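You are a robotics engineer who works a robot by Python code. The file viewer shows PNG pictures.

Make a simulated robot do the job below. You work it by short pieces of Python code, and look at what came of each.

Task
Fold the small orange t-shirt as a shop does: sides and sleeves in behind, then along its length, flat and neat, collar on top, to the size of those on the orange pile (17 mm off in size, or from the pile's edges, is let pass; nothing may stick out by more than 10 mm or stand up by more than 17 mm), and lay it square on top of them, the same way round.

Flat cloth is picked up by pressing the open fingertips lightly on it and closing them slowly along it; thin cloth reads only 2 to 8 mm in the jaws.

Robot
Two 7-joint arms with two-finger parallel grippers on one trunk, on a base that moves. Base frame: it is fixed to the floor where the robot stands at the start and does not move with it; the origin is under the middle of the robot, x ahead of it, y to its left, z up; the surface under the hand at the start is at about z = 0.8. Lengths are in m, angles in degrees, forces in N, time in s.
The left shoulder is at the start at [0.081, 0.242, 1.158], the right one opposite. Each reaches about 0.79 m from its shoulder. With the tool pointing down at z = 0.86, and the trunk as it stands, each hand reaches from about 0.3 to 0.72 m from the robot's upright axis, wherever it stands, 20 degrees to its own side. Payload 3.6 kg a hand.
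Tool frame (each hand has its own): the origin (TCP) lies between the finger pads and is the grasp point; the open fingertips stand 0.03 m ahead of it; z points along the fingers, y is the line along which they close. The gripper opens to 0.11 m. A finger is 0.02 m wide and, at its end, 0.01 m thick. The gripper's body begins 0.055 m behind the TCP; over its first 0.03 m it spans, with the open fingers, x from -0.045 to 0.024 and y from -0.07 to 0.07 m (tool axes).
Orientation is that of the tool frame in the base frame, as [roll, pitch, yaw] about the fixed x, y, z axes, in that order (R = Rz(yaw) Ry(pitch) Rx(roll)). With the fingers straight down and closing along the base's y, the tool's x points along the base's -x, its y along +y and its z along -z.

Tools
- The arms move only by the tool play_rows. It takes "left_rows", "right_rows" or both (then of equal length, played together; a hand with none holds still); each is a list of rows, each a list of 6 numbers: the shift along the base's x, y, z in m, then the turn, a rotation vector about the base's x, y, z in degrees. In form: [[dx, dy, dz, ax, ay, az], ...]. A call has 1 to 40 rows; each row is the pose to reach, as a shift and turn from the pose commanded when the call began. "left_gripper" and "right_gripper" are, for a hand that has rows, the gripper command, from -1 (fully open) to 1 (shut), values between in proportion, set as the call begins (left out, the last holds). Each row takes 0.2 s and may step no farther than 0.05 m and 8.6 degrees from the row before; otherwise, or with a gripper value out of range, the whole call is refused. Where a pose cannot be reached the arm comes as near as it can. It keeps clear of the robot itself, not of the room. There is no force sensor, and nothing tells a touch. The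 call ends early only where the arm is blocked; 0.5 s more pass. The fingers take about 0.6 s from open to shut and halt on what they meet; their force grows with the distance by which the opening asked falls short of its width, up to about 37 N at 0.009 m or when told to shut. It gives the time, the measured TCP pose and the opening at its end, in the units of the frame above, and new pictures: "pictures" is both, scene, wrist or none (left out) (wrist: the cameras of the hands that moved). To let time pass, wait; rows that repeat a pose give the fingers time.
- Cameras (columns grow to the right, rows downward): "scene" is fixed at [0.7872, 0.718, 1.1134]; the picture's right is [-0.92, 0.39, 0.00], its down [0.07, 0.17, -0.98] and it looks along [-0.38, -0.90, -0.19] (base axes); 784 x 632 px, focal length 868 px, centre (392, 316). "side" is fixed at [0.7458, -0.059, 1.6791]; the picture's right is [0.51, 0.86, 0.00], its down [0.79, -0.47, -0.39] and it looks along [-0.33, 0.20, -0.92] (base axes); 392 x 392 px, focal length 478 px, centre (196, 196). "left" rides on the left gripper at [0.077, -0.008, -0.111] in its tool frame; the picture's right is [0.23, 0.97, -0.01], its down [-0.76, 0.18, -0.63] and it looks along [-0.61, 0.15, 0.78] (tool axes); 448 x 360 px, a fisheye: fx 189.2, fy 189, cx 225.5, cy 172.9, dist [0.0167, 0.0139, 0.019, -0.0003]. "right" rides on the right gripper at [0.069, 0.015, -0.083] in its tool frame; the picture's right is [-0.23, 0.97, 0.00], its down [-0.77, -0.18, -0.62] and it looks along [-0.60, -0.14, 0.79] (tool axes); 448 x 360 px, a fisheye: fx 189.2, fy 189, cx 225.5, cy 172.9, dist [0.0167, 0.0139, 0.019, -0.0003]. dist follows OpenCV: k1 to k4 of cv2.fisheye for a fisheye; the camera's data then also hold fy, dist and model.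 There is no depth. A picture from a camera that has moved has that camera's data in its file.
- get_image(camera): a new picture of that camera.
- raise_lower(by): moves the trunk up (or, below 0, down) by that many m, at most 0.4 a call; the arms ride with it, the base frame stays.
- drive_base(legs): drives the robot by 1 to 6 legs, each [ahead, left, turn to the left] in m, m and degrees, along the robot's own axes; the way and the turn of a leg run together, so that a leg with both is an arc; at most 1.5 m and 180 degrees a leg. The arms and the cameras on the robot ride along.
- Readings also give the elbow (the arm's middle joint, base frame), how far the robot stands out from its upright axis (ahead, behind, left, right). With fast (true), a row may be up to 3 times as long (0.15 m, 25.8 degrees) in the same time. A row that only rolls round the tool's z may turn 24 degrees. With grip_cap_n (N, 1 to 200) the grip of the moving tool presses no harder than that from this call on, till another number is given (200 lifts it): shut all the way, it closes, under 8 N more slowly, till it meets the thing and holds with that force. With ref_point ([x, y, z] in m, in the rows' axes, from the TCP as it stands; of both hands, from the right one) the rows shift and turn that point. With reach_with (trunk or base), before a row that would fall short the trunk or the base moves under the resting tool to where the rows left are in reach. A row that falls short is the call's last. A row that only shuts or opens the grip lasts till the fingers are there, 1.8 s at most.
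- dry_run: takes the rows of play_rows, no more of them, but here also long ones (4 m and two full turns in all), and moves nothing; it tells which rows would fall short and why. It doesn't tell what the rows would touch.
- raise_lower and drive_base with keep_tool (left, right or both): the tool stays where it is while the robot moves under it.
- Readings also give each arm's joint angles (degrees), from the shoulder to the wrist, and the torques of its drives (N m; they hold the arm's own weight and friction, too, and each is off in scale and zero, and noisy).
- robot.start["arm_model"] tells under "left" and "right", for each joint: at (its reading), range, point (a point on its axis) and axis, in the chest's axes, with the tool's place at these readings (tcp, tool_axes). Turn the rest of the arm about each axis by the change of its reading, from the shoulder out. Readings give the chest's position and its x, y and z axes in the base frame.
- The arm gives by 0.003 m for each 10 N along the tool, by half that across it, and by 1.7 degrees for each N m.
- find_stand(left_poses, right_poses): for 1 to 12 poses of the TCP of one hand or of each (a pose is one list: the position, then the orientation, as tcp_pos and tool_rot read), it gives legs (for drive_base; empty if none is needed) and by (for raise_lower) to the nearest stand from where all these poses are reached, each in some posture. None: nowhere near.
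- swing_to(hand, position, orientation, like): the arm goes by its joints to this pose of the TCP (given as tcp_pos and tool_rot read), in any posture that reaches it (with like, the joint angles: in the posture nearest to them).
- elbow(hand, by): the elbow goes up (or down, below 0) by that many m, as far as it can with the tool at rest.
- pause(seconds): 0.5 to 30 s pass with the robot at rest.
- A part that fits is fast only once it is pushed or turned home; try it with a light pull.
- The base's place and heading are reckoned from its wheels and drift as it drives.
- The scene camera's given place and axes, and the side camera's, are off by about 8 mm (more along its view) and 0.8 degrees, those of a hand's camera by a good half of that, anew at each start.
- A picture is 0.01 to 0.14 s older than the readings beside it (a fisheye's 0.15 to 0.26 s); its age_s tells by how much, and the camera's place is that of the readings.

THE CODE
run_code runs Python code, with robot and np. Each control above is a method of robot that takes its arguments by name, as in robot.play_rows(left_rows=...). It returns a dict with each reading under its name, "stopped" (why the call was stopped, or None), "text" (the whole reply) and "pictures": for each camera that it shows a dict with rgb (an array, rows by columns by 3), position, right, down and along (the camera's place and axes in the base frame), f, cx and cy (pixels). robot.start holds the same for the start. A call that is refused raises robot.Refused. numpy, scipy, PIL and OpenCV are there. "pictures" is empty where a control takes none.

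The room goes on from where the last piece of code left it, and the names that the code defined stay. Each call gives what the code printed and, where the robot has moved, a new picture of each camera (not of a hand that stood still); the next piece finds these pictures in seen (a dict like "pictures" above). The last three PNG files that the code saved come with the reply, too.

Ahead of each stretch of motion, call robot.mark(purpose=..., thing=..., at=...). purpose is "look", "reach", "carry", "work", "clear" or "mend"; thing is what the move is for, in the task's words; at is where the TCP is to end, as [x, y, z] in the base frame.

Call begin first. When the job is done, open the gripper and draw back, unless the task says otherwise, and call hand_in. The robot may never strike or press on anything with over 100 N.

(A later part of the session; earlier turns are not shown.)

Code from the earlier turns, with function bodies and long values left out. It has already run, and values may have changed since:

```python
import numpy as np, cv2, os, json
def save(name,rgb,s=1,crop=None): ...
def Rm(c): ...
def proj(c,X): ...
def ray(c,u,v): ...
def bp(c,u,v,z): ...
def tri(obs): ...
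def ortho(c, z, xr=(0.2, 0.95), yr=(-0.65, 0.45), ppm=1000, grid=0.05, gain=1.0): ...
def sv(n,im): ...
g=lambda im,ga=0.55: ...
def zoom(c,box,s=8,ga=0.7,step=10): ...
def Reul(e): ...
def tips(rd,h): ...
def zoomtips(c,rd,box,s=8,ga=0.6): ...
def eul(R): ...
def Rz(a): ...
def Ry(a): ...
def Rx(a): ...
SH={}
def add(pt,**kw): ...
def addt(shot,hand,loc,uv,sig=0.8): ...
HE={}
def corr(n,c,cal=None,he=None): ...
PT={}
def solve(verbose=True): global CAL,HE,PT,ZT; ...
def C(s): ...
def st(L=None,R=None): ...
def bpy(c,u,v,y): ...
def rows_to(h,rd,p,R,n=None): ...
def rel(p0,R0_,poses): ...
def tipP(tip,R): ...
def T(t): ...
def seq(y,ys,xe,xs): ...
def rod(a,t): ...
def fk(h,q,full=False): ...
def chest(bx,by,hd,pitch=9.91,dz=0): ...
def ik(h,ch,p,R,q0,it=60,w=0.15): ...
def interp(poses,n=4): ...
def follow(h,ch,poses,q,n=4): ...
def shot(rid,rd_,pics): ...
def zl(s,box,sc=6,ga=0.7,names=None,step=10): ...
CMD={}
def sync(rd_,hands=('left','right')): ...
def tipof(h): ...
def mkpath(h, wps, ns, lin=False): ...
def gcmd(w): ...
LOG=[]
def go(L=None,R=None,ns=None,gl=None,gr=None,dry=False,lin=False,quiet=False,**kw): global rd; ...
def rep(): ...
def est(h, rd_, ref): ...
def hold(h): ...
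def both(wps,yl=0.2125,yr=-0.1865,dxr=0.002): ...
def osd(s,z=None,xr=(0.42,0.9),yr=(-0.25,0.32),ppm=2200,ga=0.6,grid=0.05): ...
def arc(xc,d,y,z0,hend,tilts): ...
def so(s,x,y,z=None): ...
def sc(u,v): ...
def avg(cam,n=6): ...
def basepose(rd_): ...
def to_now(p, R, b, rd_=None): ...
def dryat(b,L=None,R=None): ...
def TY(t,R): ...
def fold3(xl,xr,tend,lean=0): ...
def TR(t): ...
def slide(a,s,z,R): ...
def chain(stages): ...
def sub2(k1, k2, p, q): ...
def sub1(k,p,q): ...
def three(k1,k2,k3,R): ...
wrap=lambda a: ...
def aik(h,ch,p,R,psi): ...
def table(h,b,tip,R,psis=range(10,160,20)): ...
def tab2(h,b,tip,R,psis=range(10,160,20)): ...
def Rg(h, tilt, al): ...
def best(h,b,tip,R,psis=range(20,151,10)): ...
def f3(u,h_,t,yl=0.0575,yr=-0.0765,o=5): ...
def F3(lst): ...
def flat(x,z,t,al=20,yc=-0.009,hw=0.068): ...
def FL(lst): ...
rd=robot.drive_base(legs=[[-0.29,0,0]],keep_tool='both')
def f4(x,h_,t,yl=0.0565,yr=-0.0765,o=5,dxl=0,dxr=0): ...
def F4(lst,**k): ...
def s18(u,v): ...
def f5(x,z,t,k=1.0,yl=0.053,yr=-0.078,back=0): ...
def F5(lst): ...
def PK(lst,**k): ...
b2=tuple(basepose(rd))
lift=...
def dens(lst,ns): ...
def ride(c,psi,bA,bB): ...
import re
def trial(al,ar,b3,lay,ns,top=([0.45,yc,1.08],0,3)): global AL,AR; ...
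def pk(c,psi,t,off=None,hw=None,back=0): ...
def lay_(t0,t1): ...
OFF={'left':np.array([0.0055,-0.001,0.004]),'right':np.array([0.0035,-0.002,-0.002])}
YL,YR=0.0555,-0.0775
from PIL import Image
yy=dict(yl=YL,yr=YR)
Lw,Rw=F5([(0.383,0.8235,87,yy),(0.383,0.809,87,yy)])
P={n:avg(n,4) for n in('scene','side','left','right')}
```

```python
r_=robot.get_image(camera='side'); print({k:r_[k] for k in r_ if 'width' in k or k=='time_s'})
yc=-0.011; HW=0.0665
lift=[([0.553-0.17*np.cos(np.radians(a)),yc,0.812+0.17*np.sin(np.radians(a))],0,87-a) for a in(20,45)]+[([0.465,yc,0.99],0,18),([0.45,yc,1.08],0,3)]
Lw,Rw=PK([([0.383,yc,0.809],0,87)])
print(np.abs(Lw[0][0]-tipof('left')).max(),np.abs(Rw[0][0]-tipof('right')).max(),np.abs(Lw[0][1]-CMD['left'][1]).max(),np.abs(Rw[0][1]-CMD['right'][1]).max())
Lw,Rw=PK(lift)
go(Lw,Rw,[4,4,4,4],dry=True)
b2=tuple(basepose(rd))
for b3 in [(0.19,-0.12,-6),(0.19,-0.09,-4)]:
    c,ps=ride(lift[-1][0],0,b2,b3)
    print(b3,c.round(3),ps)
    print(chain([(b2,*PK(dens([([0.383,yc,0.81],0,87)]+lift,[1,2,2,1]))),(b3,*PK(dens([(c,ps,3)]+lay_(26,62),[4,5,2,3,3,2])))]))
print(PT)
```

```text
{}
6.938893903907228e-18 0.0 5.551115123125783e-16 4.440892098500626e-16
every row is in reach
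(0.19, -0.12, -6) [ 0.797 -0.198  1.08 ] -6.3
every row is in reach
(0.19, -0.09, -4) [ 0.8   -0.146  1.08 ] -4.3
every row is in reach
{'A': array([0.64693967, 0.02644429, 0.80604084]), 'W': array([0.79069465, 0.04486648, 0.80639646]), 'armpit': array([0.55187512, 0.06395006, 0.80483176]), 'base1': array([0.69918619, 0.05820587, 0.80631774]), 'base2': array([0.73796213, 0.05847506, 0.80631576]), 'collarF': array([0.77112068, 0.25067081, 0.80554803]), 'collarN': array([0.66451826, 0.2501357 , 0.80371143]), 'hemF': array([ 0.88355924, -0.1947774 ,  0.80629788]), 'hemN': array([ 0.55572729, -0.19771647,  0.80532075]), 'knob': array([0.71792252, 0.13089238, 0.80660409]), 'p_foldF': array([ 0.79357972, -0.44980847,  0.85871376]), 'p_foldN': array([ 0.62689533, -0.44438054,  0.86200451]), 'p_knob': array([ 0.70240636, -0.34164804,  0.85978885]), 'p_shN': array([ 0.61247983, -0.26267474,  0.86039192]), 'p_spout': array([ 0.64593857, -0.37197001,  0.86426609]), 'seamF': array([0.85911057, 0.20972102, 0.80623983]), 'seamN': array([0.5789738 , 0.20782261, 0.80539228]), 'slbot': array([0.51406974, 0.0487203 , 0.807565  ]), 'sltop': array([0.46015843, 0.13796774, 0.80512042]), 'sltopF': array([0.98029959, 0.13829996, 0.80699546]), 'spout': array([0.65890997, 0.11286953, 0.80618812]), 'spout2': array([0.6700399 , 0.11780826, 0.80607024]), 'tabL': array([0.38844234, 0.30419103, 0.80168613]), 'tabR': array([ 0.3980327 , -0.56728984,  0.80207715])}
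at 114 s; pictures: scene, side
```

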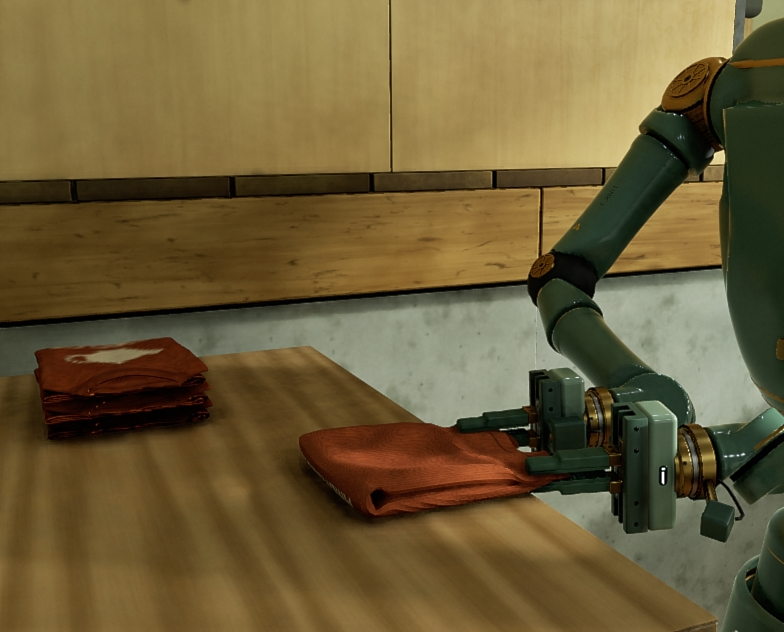

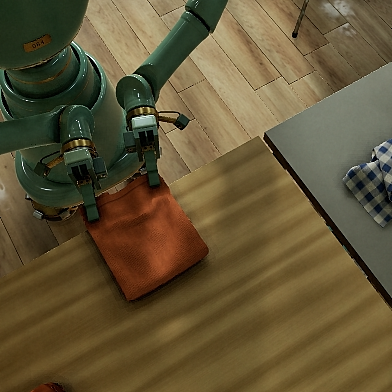

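```python
for r_ in LOG: print(r_['time_s'],r_.get('left_width'),r_.get('right_width'))
print(robot.get_image(camera='right')['text'][:600])
P={n:avg(n,6) for n in('left','right')}
sv('a.png',np.hstack([zoom(P['left'],(130,100,260,260),6,0.5,50),zoom(P['right'],(140,80,270,240),6,0.5,50)]))
```

```text
6.6 0.0416 0.0421
8.1 0.0416 0.0421
8.9 0.0416 0.0421
12.4 0.0048 0.004
14.7 0.0045 0.0038
19.2 0.0044 0.0038
24.0 0.0044 0.0038
29.1 0.0043 0.0037
31.0 0.0383 0.0377
34.6 0.036 0.0308
38.0 0.0035 0.0028
41.2 0.0033 0.0027
44.4 0.0033 0.0027
45.3 0.0033 0.0027
48.3 0.0383 0.0337
50.2 0.0048 0.0337
51.5 0.0046 0.0337
56.0 0.11 0.0337
62.8 0.11 0.1099
64.7 0.11 0.1099
69.4 0.11 0.1099
70.5 0.11 0.1099
73.8 0.0444 0.0445
75.9 0.0337 0.0338
78.1 0.0028 0.0067
80.9 0.0024 0.005
89.4 0.0024 0.0042
100.1 0.0024 0.004
101.5 0.0024 0.004
103.9 0.045 0.0446
106.4 0.085 0.0846
108.2 0.085 0.0846
111.1 0.05 0.0519
113.9 0.0062 0.0099
taken
at 114 s; pictures: a.png
```

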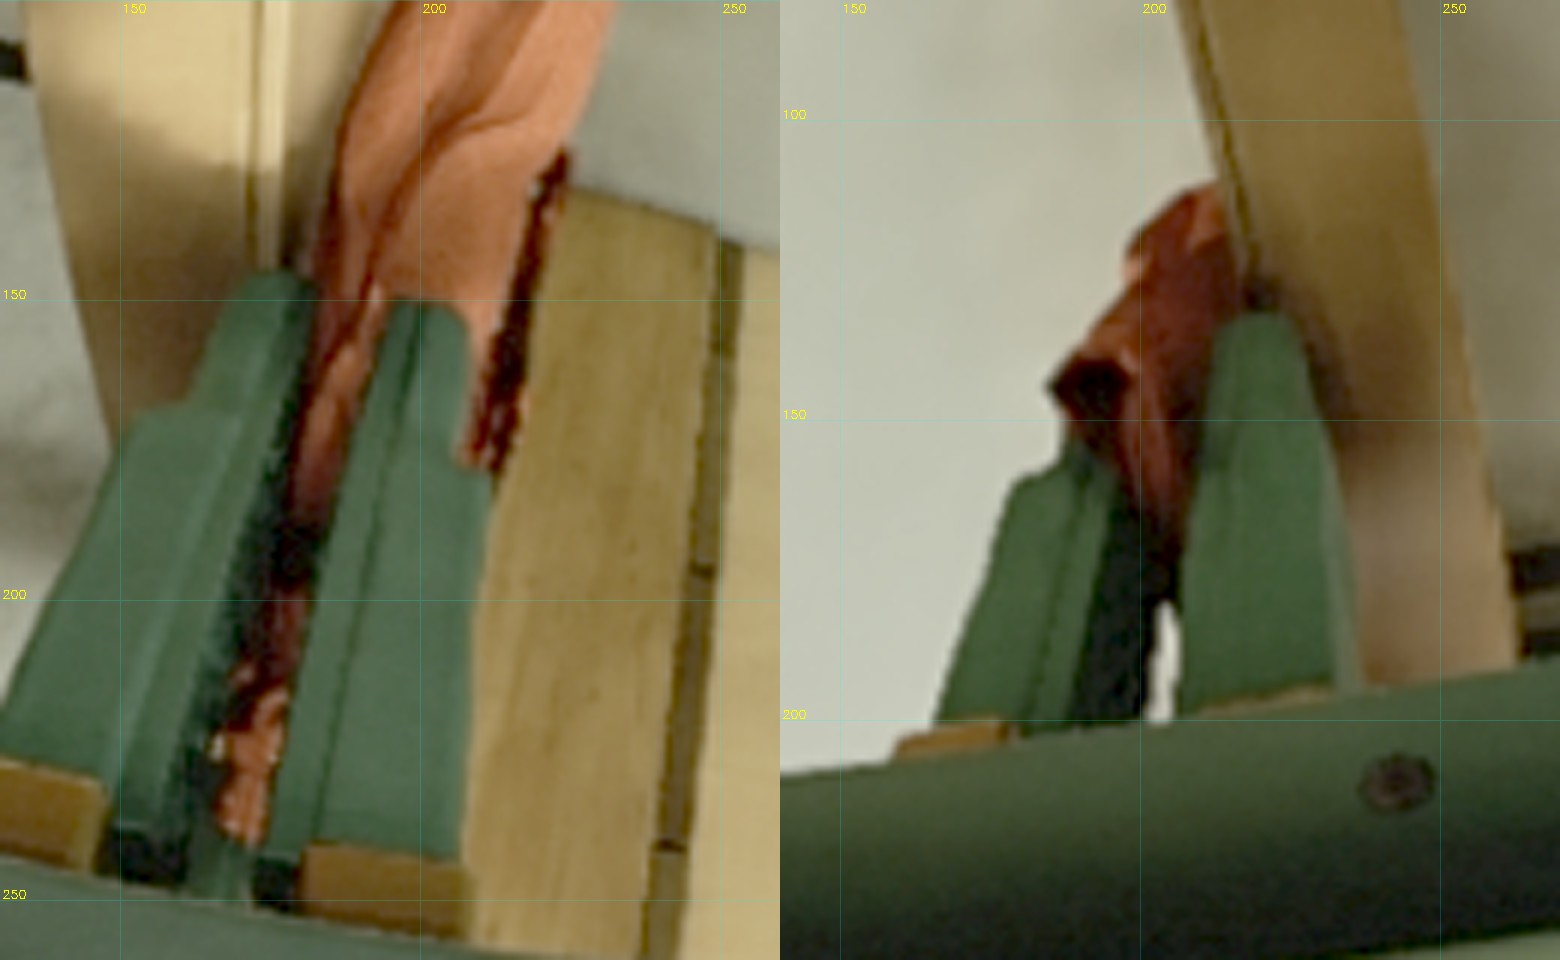

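```python
robot.mark(purpose='carry',thing='small orange t-shirt',at=[0.41,-0.011,0.955])
l0=[([0.383,yc,0.8135],0,86)]+lift[:2]
Lw,Rw=PK(l0)
go(Lw,Rw,[2,4,5],gl=0,gr=0)
P={n:avg(n,4) for n in('scene','side','left','right')}
shot('23',rd,P)
for h in('left','right'): HE[('23',h)]=-OFF[h]
sv('a.png',zoom(P['scene'],(260,230,680,560),3,0.7,50))
sv('b.png',cv2.resize(np.hstack([g(P['left']['rgb'],0.7),g(P['right']['rgb'],0.7)]),None,fx=2,fy=2,interpolation=cv2.INTER_CUBIC))
```

```text
t 116.9 chest [-0.1006, -0.0023, 1.1618] []
left tip [0.4377 0.0541 0.9371] dev mm [-0.5 -0.3  0.8] rot [-0.1 -0.  -0.3] w 0.006 q [ 84.  35. -83. 107.  62. -70.   2.] tq [9.91, 0.18, 11.1, 1.56, -0.62, 0.1, 0.1] el [0.18 0.39 1.09]
right tip [ 0.4361 -0.0791  0.9297] dev mm [-0.2  0.4 -0.5] rot [-0.  -0.  -0.1] w 0.0067 q [  61.    7.  -55.   97.   56. -140.   18.] tq [13.49, -2.14, 5.66, 2.57, -0.6, -0.28, -0.12] el [ 0.17 -0.26  0.97]
at 118 s; pictures: scene, right, left, side, a.png, b.png
```

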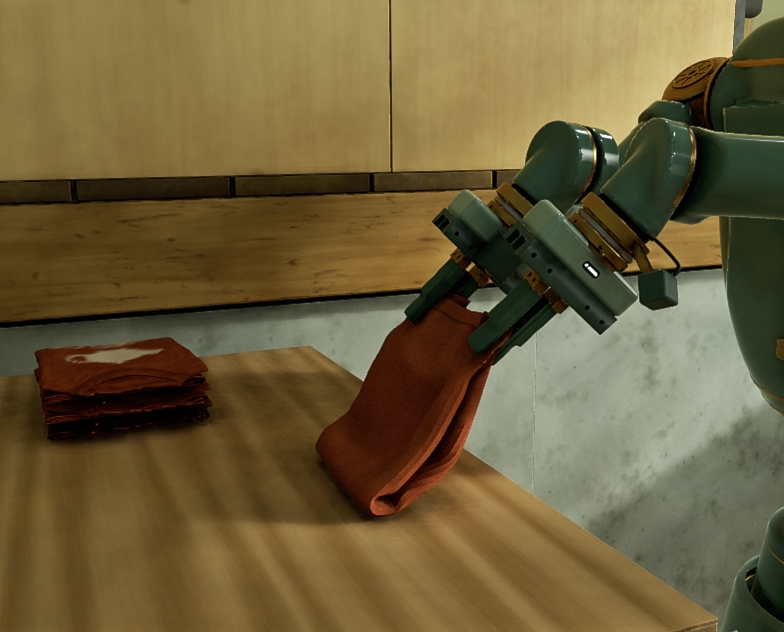

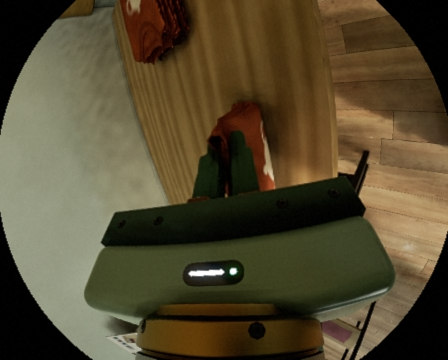

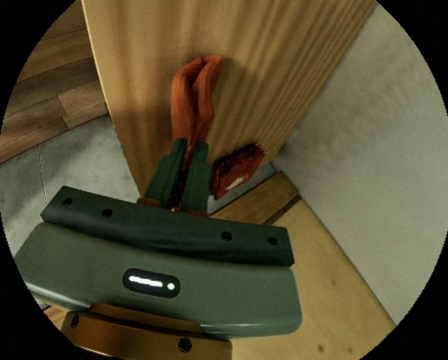

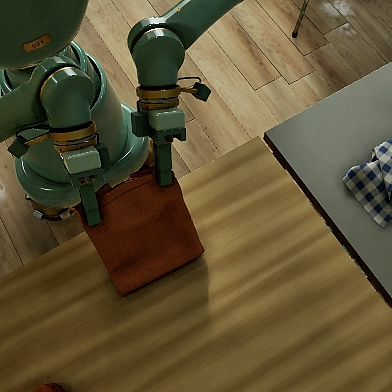

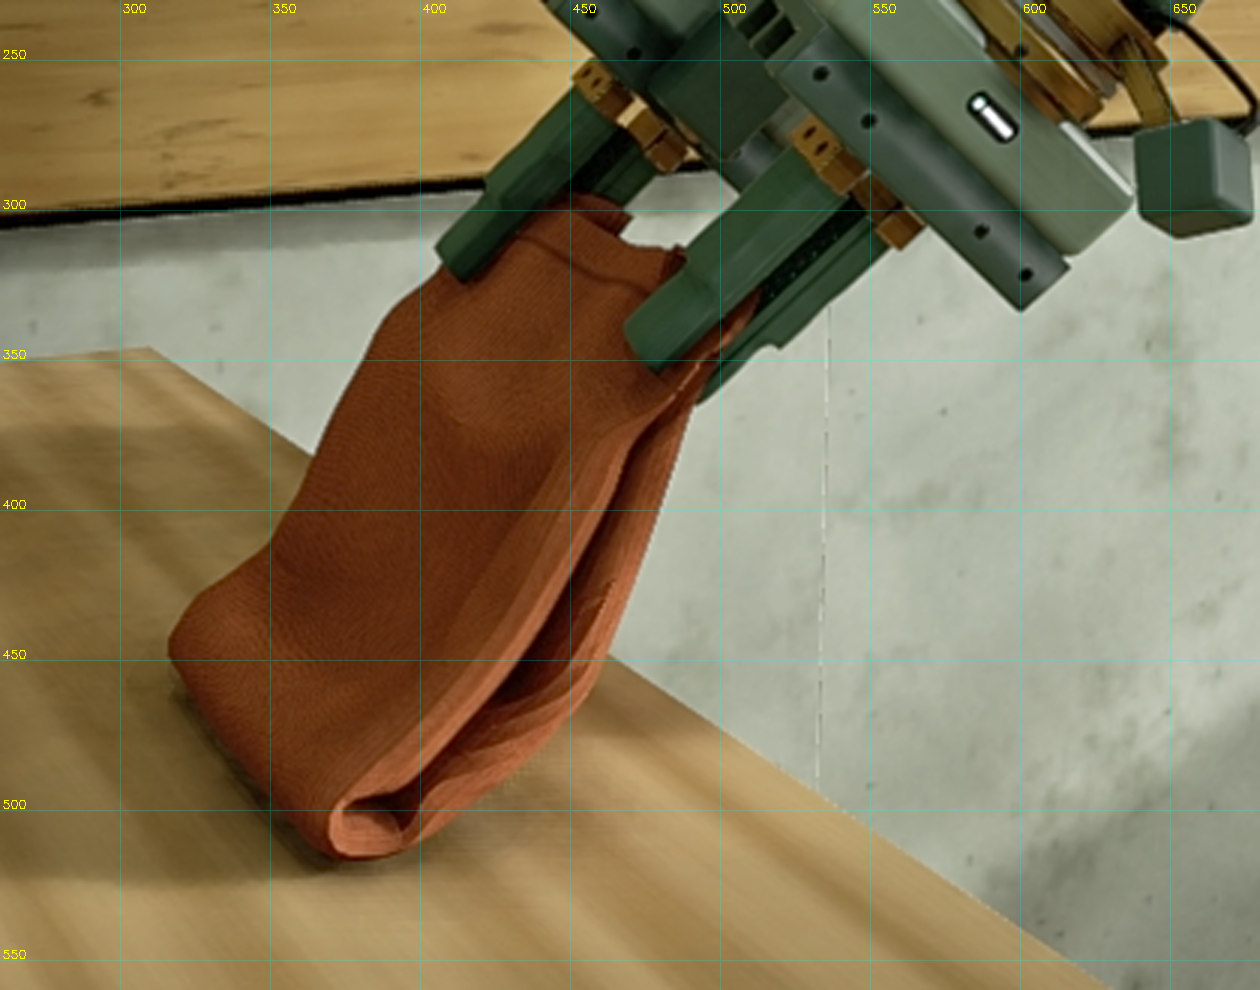

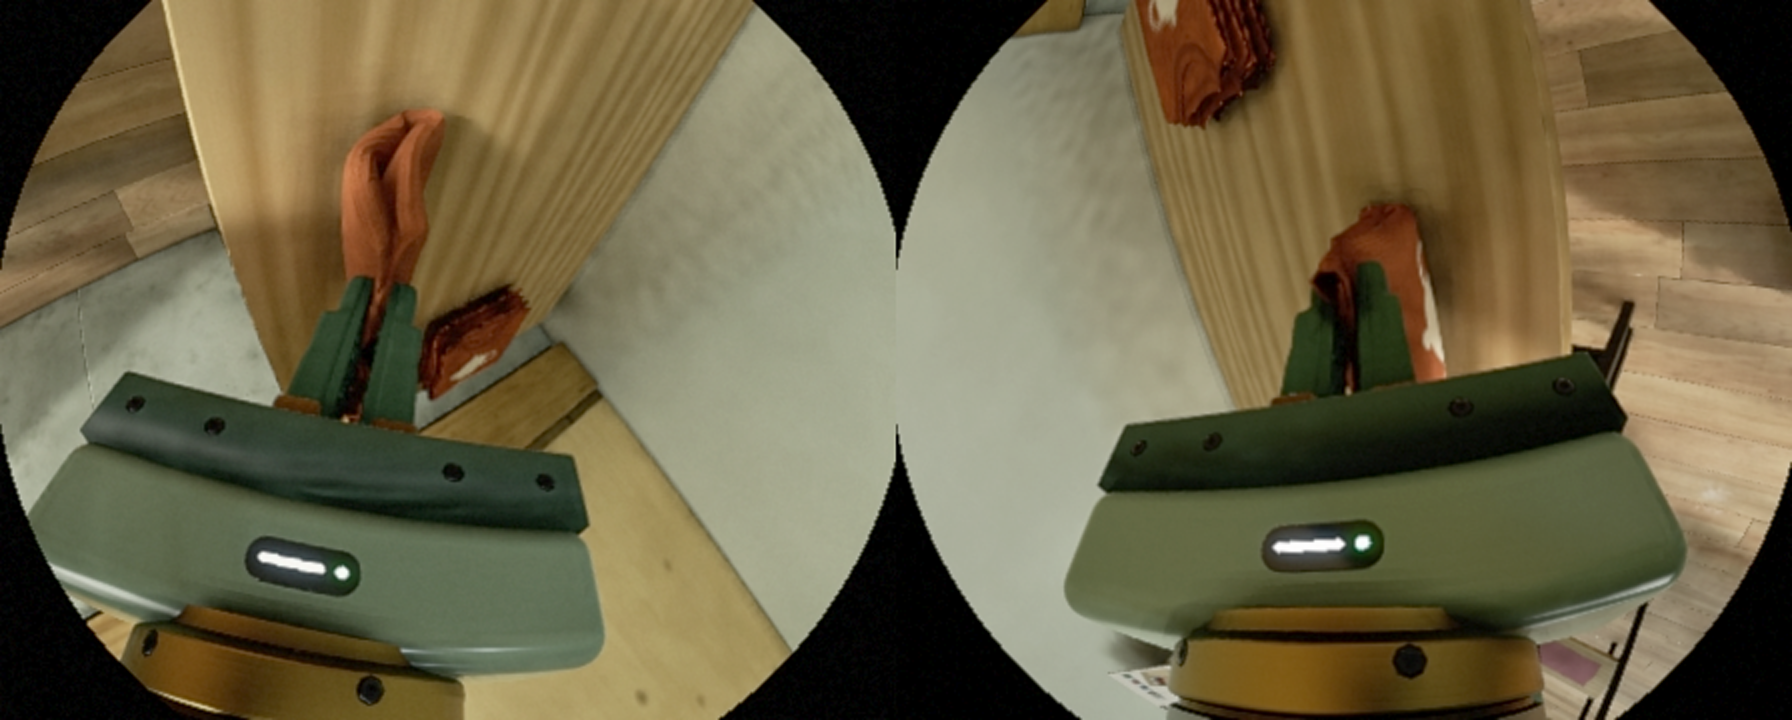

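```python
robot.mark(purpose='carry',thing='small orange t-shirt',at=[0.448,-0.011,1.11])
Lw,Rw=PK(lift[2:])
go(Lw,Rw,[5,6])
P={n:avg(n,4) for n in('scene','side','left','right')}
shot('24',rd,P)
for h in('left','right'): HE[('24',h)]=-OFF[h]
sv('a.png',zl('scene24',(300,100,620,460),3,0.7,[],50))
sv('b.png',cv2.resize(np.hstack([g(P['left']['rgb'],0.7),g(P['right']['rgb'],0.7)]),None,fx=2,fy=2,interpolation=cv2.INTER_CUBIC))
```

```text
t 120.3 chest [-0.1005, -0.0024, 1.1606] []
left tip [0.4548 0.0542 1.0842] dev mm [-0.8 -0.3  0.1] rot [-0.1 -0.2 -0. ] w 0.0064 q [ 109.   16.  -80.   58.  138. -109.  -11.] tq [12.84, -0.05, 9.34, -0.47, 0.08, 0.08, 0.17] el [0.22 0.3  1.21]
right tip [ 0.4535 -0.0791  1.0782] dev mm [-0.1  0.3  0.2] rot [ 0.1 -0.2  0.1] w 0.0067 q [ 107.   -3.  -69.   42.  133. -158.   18.] tq [16.84, 0.4, 5.19, -0.24, -0.15, -0.19, -0.11] el [ 0.23 -0.2   1.2 ]
at 121 s; pictures: scene, right, left, side, a.png, b.png
```

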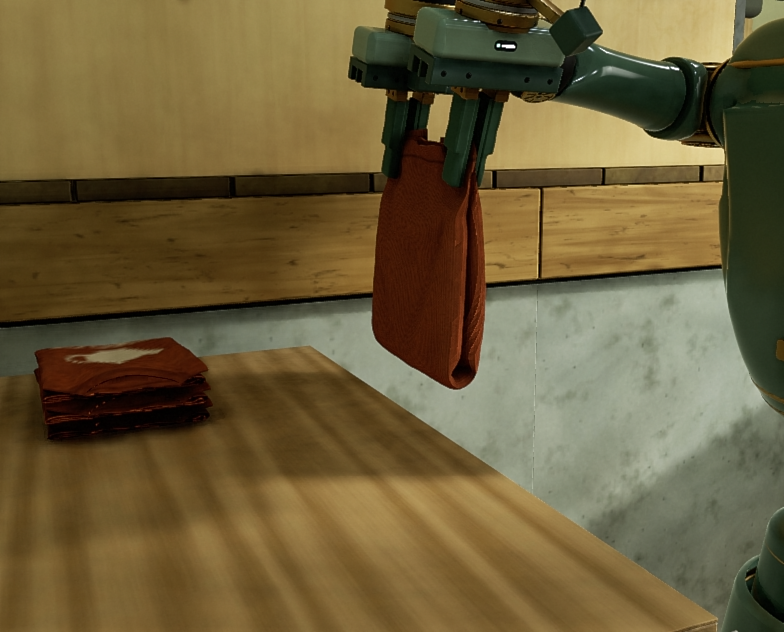

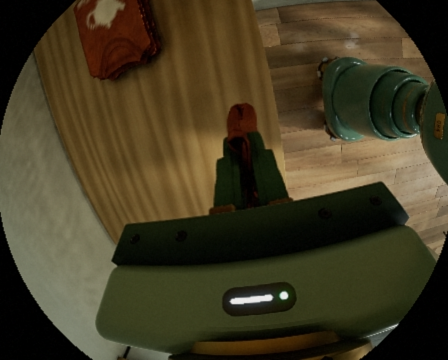

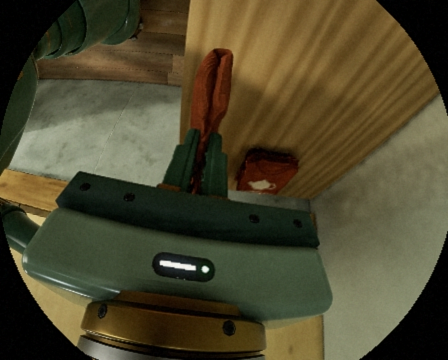

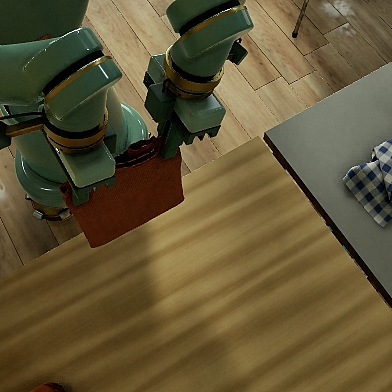

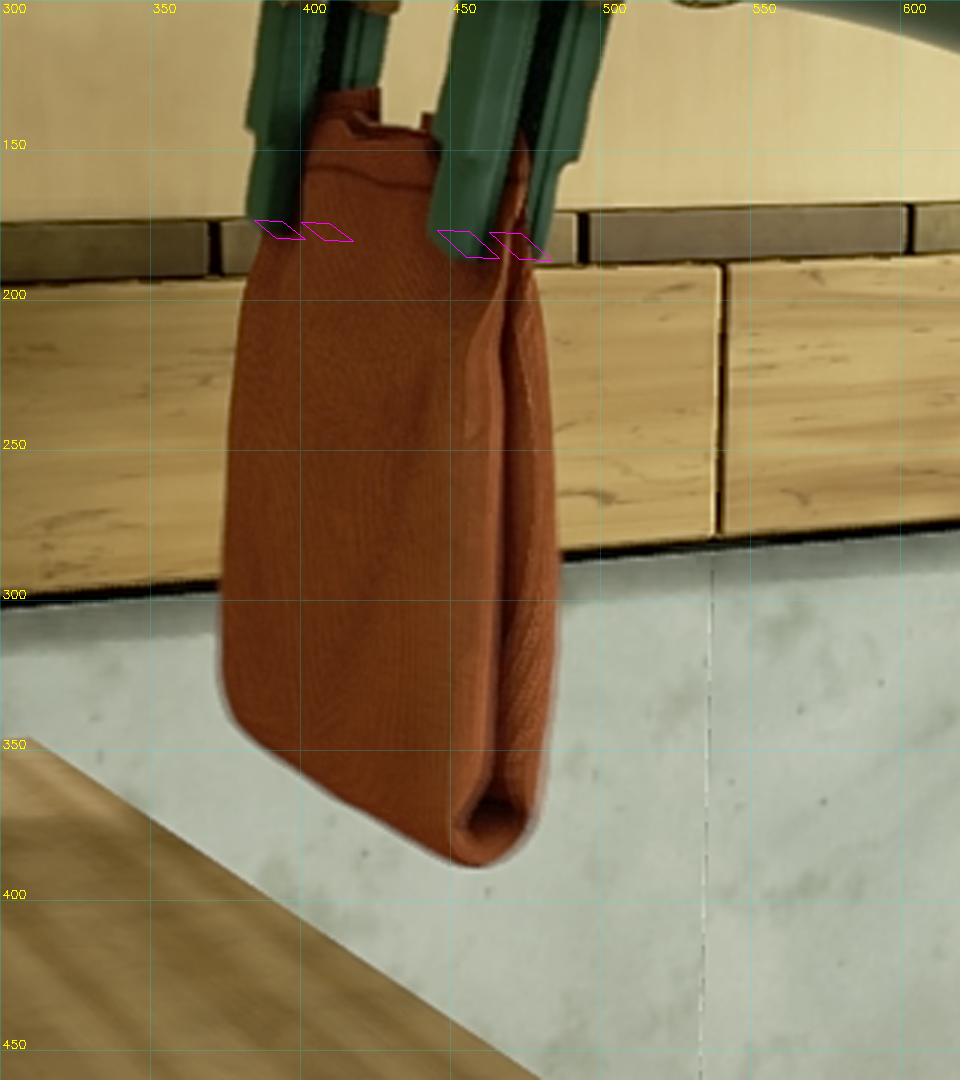

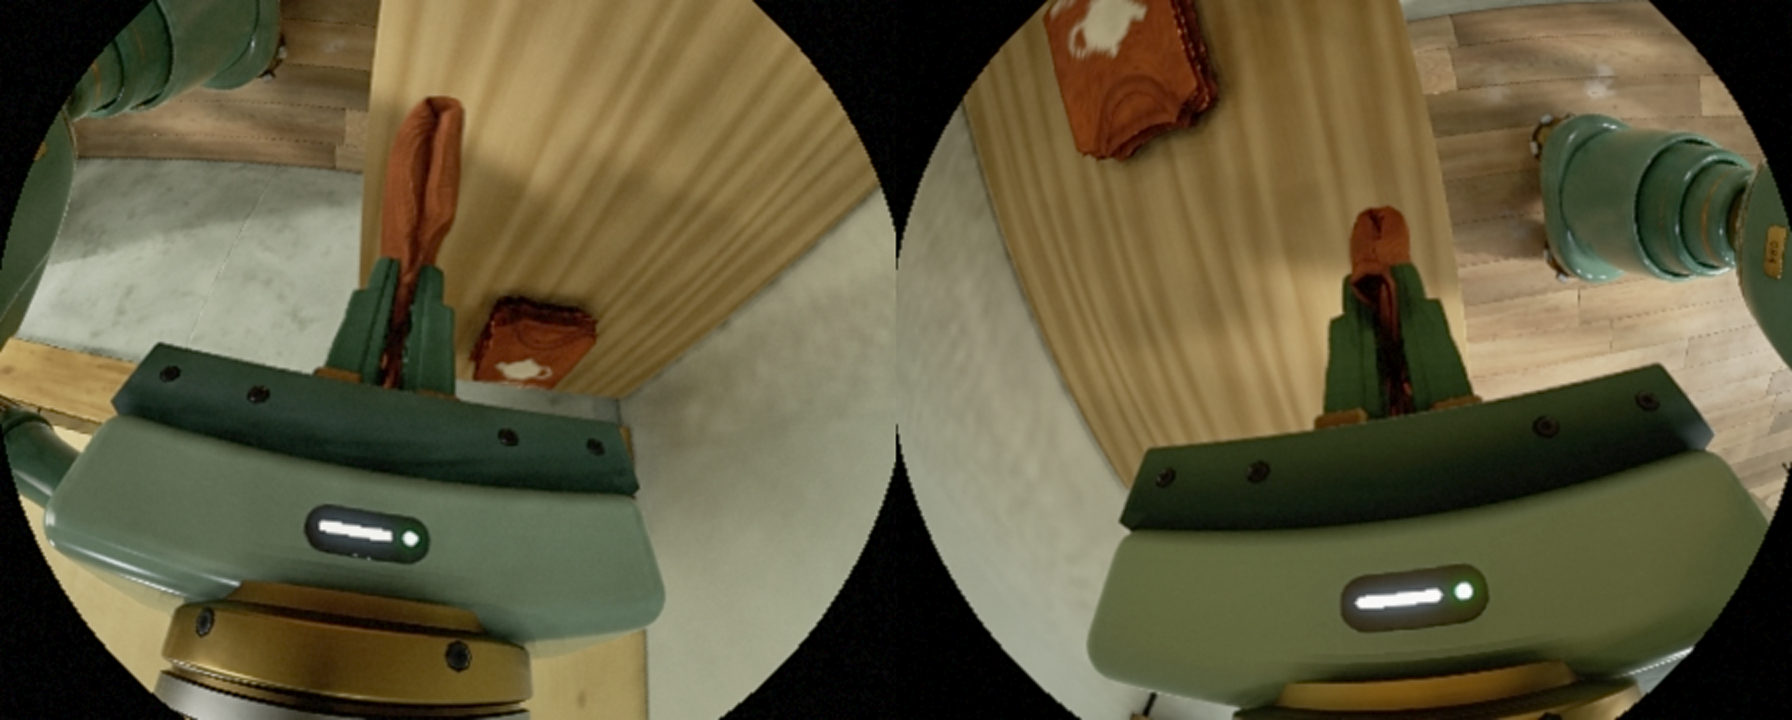

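```python
print(rd['text'])
for b3 in [(0.183,-0.12,-6),(0.183,-0.105,-5),(0.183,-0.09,-4),(0.175,-0.11,-6),(0.175,-0.13,-7),(0.183,-0.14,-6),(0.183,-0.12,-9)]:
    c,ps=ride(lift[-1][0],0,b2,b3)
    for tt in((26,62),(26,68)):
        t=chain([(b3,*PK(dens([(c,ps,3)]+lay_(*tt),[6,8,3,4,4,3])))])
        print(b3,tt,' || '.join(re.sub(r'; with reach_with.*','',l)[:170] for l in t.split('\n')))
```

```text
time_s: 120.3
left_tcp_pos: [0.4532, 0.0645, 1.1123]
left_tool_rot: [176.6, 20.1, 88.8]
left_width: 0.0064
left_joint angles: [109.3, 15.6, -79.8, 58.0, 138.4, -108.7, -11.1]
left_joint torques: [12.84, -0.05, 9.34, -0.47, 0.08, 0.08, 0.17]
left_elbow: [0.2199, 0.298, 1.213]
right_tcp_pos: [0.4519, -0.0714, 1.1071]
right_tool_rot: [-176.7, -14.9, -90.8]
right_width: 0.0067
right_joint angles: [106.7, -3.4, -69.2, 41.8, 133.2, -157.6, 18.2]
right_joint torques: [16.84, 0.4, 5.19, -0.24, -0.15, -0.19, -0.11]
right_elbow: [0.2259, -0.1971, 1.204]
left joints allow a turn about the tool's z of: [190.0, -200.0]
right joints allow a turn about the tool's z of: [180.0, -190.0]
trunk travel left (down, up): [-0.274, 0.489]
robot x, y, heading: [-0.1622, -0.0005, 0.3]
stands out: [0.67, 0.31, 0.37, 0.3]
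chest position: [-0.1005, -0.0024, 1.1606]
chest axes: [[0.985, 0.0052, -0.1723], [-0.0053, 1.0, 0.0], [0.1723, 0.001, 0.985]]
(0.183, -0.12, -6) (26, 62) every row is in reach
(0.183, -0.12, -6) (26, 68) every row is in reach
(0.183, -0.105, -5) (26, 62) every row is in reach
(0.183, -0.105, -5) (26, 68) every row is in reach
(0.183, -0.09, -4) (26, 62) every row is in reach
(0.183, -0.09, -4) (26, 68) every row is in reach
(0.175, -0.11, -6) (26, 62) every row is in reach
(0.175, -0.11, -6) (26, 68) every row is in reach
(0.175, -0.13, -7) (26, 62) every row is in reach
(0.175, -0.13, -7) (26, 68) right hand would fall short: row 28 (row 28: joint 2 at its end (1 is at the shoulder); short by 0.013 m and 0.0 degrees; the last pose is in reach with the trunk moved b
(0.183, -0.14, -6) (26, 62) every row is in reach
(0.183, -0.14, -6) (26, 68) right hand would fall short: row 28 (row 28: joint 2 at its end (1 is at the shoulder); short by 0.005 m and 0.0 degrees; the last pose is in reach with the trunk moved b
(0.183, -0.12, -9) (26, 62) every row is in reach
(0.183, -0.12, -9) (26, 68) right hand would fall short: row 28 (row 28: joint 2 at its end (1 is at the shoulder); short by 0.011 m and 0.0 degrees; the last pose is in reach with the trunk moved b
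at 121 s; pictures: scene, side
```

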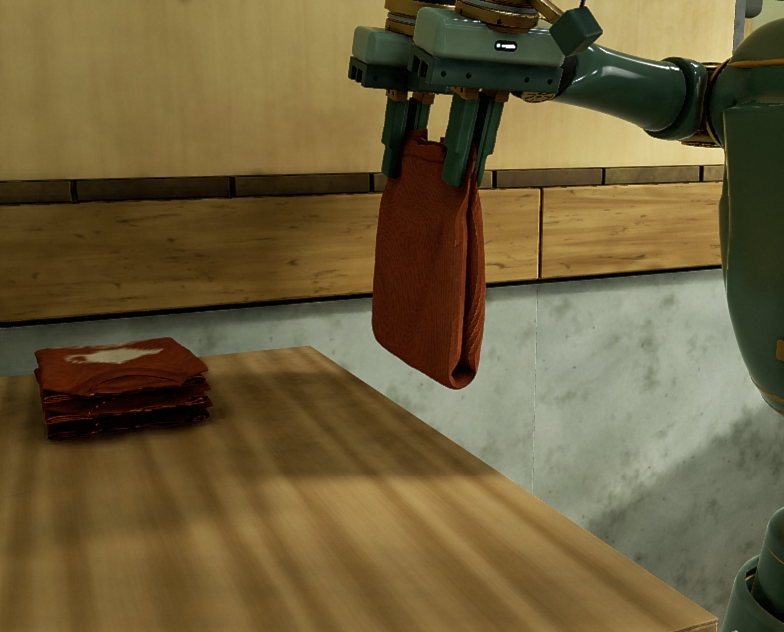

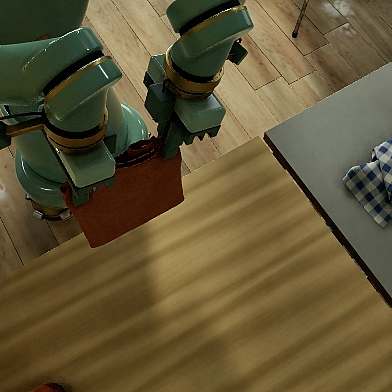

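```python
b3=(0.18,-0.095,-4.0)
b0=basepose(rd); dth=b3[2]-b0[2]
d=Rz(-(b0[2]+dth/2))@[b3[0]-b0[0],b3[1]-b0[1],0]
print(d,dth)
c,ps=ride([0.448,yc,1.11],0,b2,b3)
robot.mark(purpose='carry',thing='small orange t-shirt',at=[round(float(v),3) for v in c])
rd=robot.drive_base(legs=[[float(d[0]),float(d[1]),float(dth)]]); LOG.append(rd); sync(rd)
print(rd['stopped']); print(rd['text'])
```

```text
[ 0.34507238 -0.08340351  0.        ] -4.3
None
time_s: 127.3
left_tcp_pos: [0.7975, -0.0702, 1.1124]
left_tool_rot: [176.6, 20.1, 84.6]
left_width: 0.0064
left_joint angles: [109.3, 15.6, -79.7, 57.9, 138.4, -108.7, -11.2]
left_joint torques: [12.55, -0.02, 8.86, -0.37, -0.06, 0.21, 0.08]
left_elbow: [0.581, 0.1791, 1.2129]
right_tcp_pos: [0.7852, -0.2063, 1.1073]
right_tool_rot: [-176.6, -14.8, -94.8]
right_width: 0.0067
right_joint angles: [106.7, -3.2, -69.2, 42.2, 133.4, -157.6, 18.3]
right_joint torques: [16.7, 1.35, 5.39, 0.18, -0.23, -0.19, -0.1]
right_elbow: [0.5509, -0.315, 1.2039]
trunk travel left (down, up): [-0.274, 0.489]
robot x, y, heading: [0.1777, -0.0917, -4.0]
stands out: [0.67, 0.32, 0.37, 0.3]
chest position: [0.2398, -0.0969, 1.1605]
chest axes: [[0.9828, -0.0664, -0.1724], [0.0674, 0.9977, -0.0001], [0.172, -0.0116, 0.985]]
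at 127 s; pictures: scene, right, left, side
```

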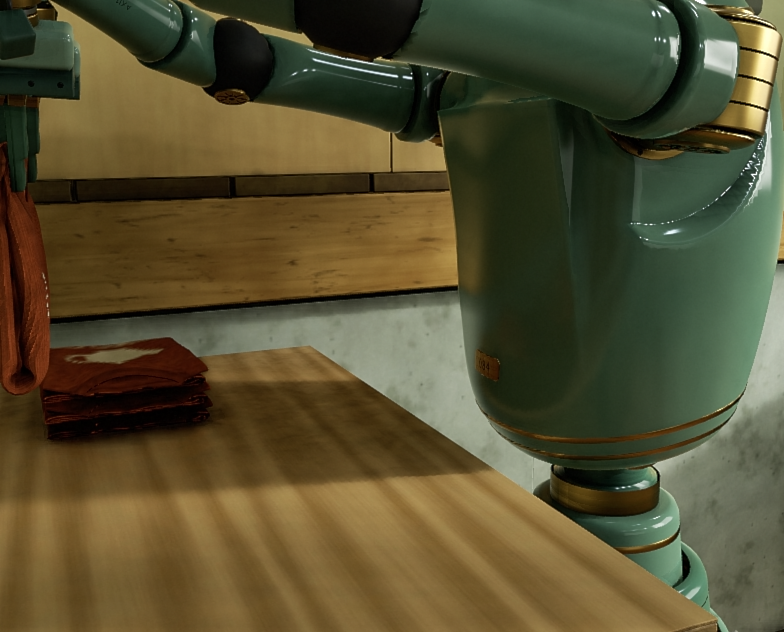

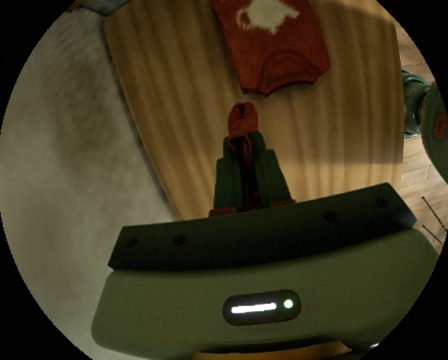

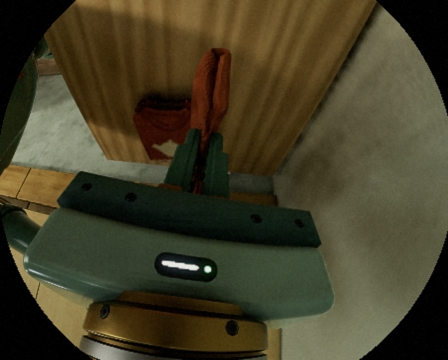

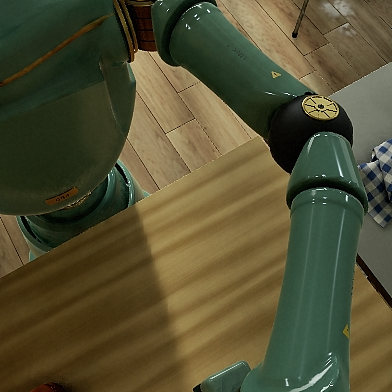

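```python
P={n:avg(n,6) for n in('scene','side','left','right')}
shot('25',rd,P)
for h in('left','right'): HE[('25',h)]=-OFF[h]
kw=dict(z=0.862,xr=(0.56,0.84),yr=(-0.48,-0.18),ppm=2800,ga=0.55,grid=0.02)
sv('a.png',np.hstack([osd('right24',**kw),osd('right25',**kw)]))
sv('b.png',np.hstack([osd('scene24',**kw),osd('left25',**kw)]))
sv('c.png',np.hstack([zl('scene25',(0,60,240,460),3,0.6,None,50),cv2.resize(zl('right25',(190,0,350,140),6,0.6,None,50),None,fx=1200/840,fy=1200/840)[:1200,:1100]]))
print([k for k in SH])
```

```text
['scene0', 'side0', 'right0', 'left0', 'scene1', 'right1', 'left1', 'side1', 'scene2', 'right2', 'left2', 'side2', 'scene3', 'right3', 'left3', 'side3', 'scene4', 'right4', 'left4', 'side4', 'scene5', 'right5', 'left5', 'side5', 'scene6', 'right6', 'left6', 'side6', 'scene7', 'right7', 'left7', 'side7', 'scene8', 'right8', 'left8', 'side8', 'scene9', 'right9', 'left9', 'side9', 'scene10', 'right10', 'left10', 'side10', 'scene11', 'right11', 'left11', 'side11', 'scene12', 'right12', 'left12', 'side12', 'scene13', 'right13', 'left13', 'side13', 'scene14', 'right14', 'left14', 'side14', 'scene15', 'right15', 'left15', 'side15', 'scene16', 'right16', 'left16', 'side16', 'side17', 'scene18', 'side18', 'left18', 'right18', 'scene19', 'side19', 'left19', 'right19', 'scene20', 'side20', 'left20', 'right20', 'scene21', 'side21', 'left21', 'right21', 'scene22', 'side22', 'left22', 'right22', 'scene23', 'side23', 'left23', 'right23', 'scene24', 'side24', 'left24', 'right24', 'scene25', 'side25', 'left25', 'right25']
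at 128 s; pictures: a.png, b.png, c.png
```

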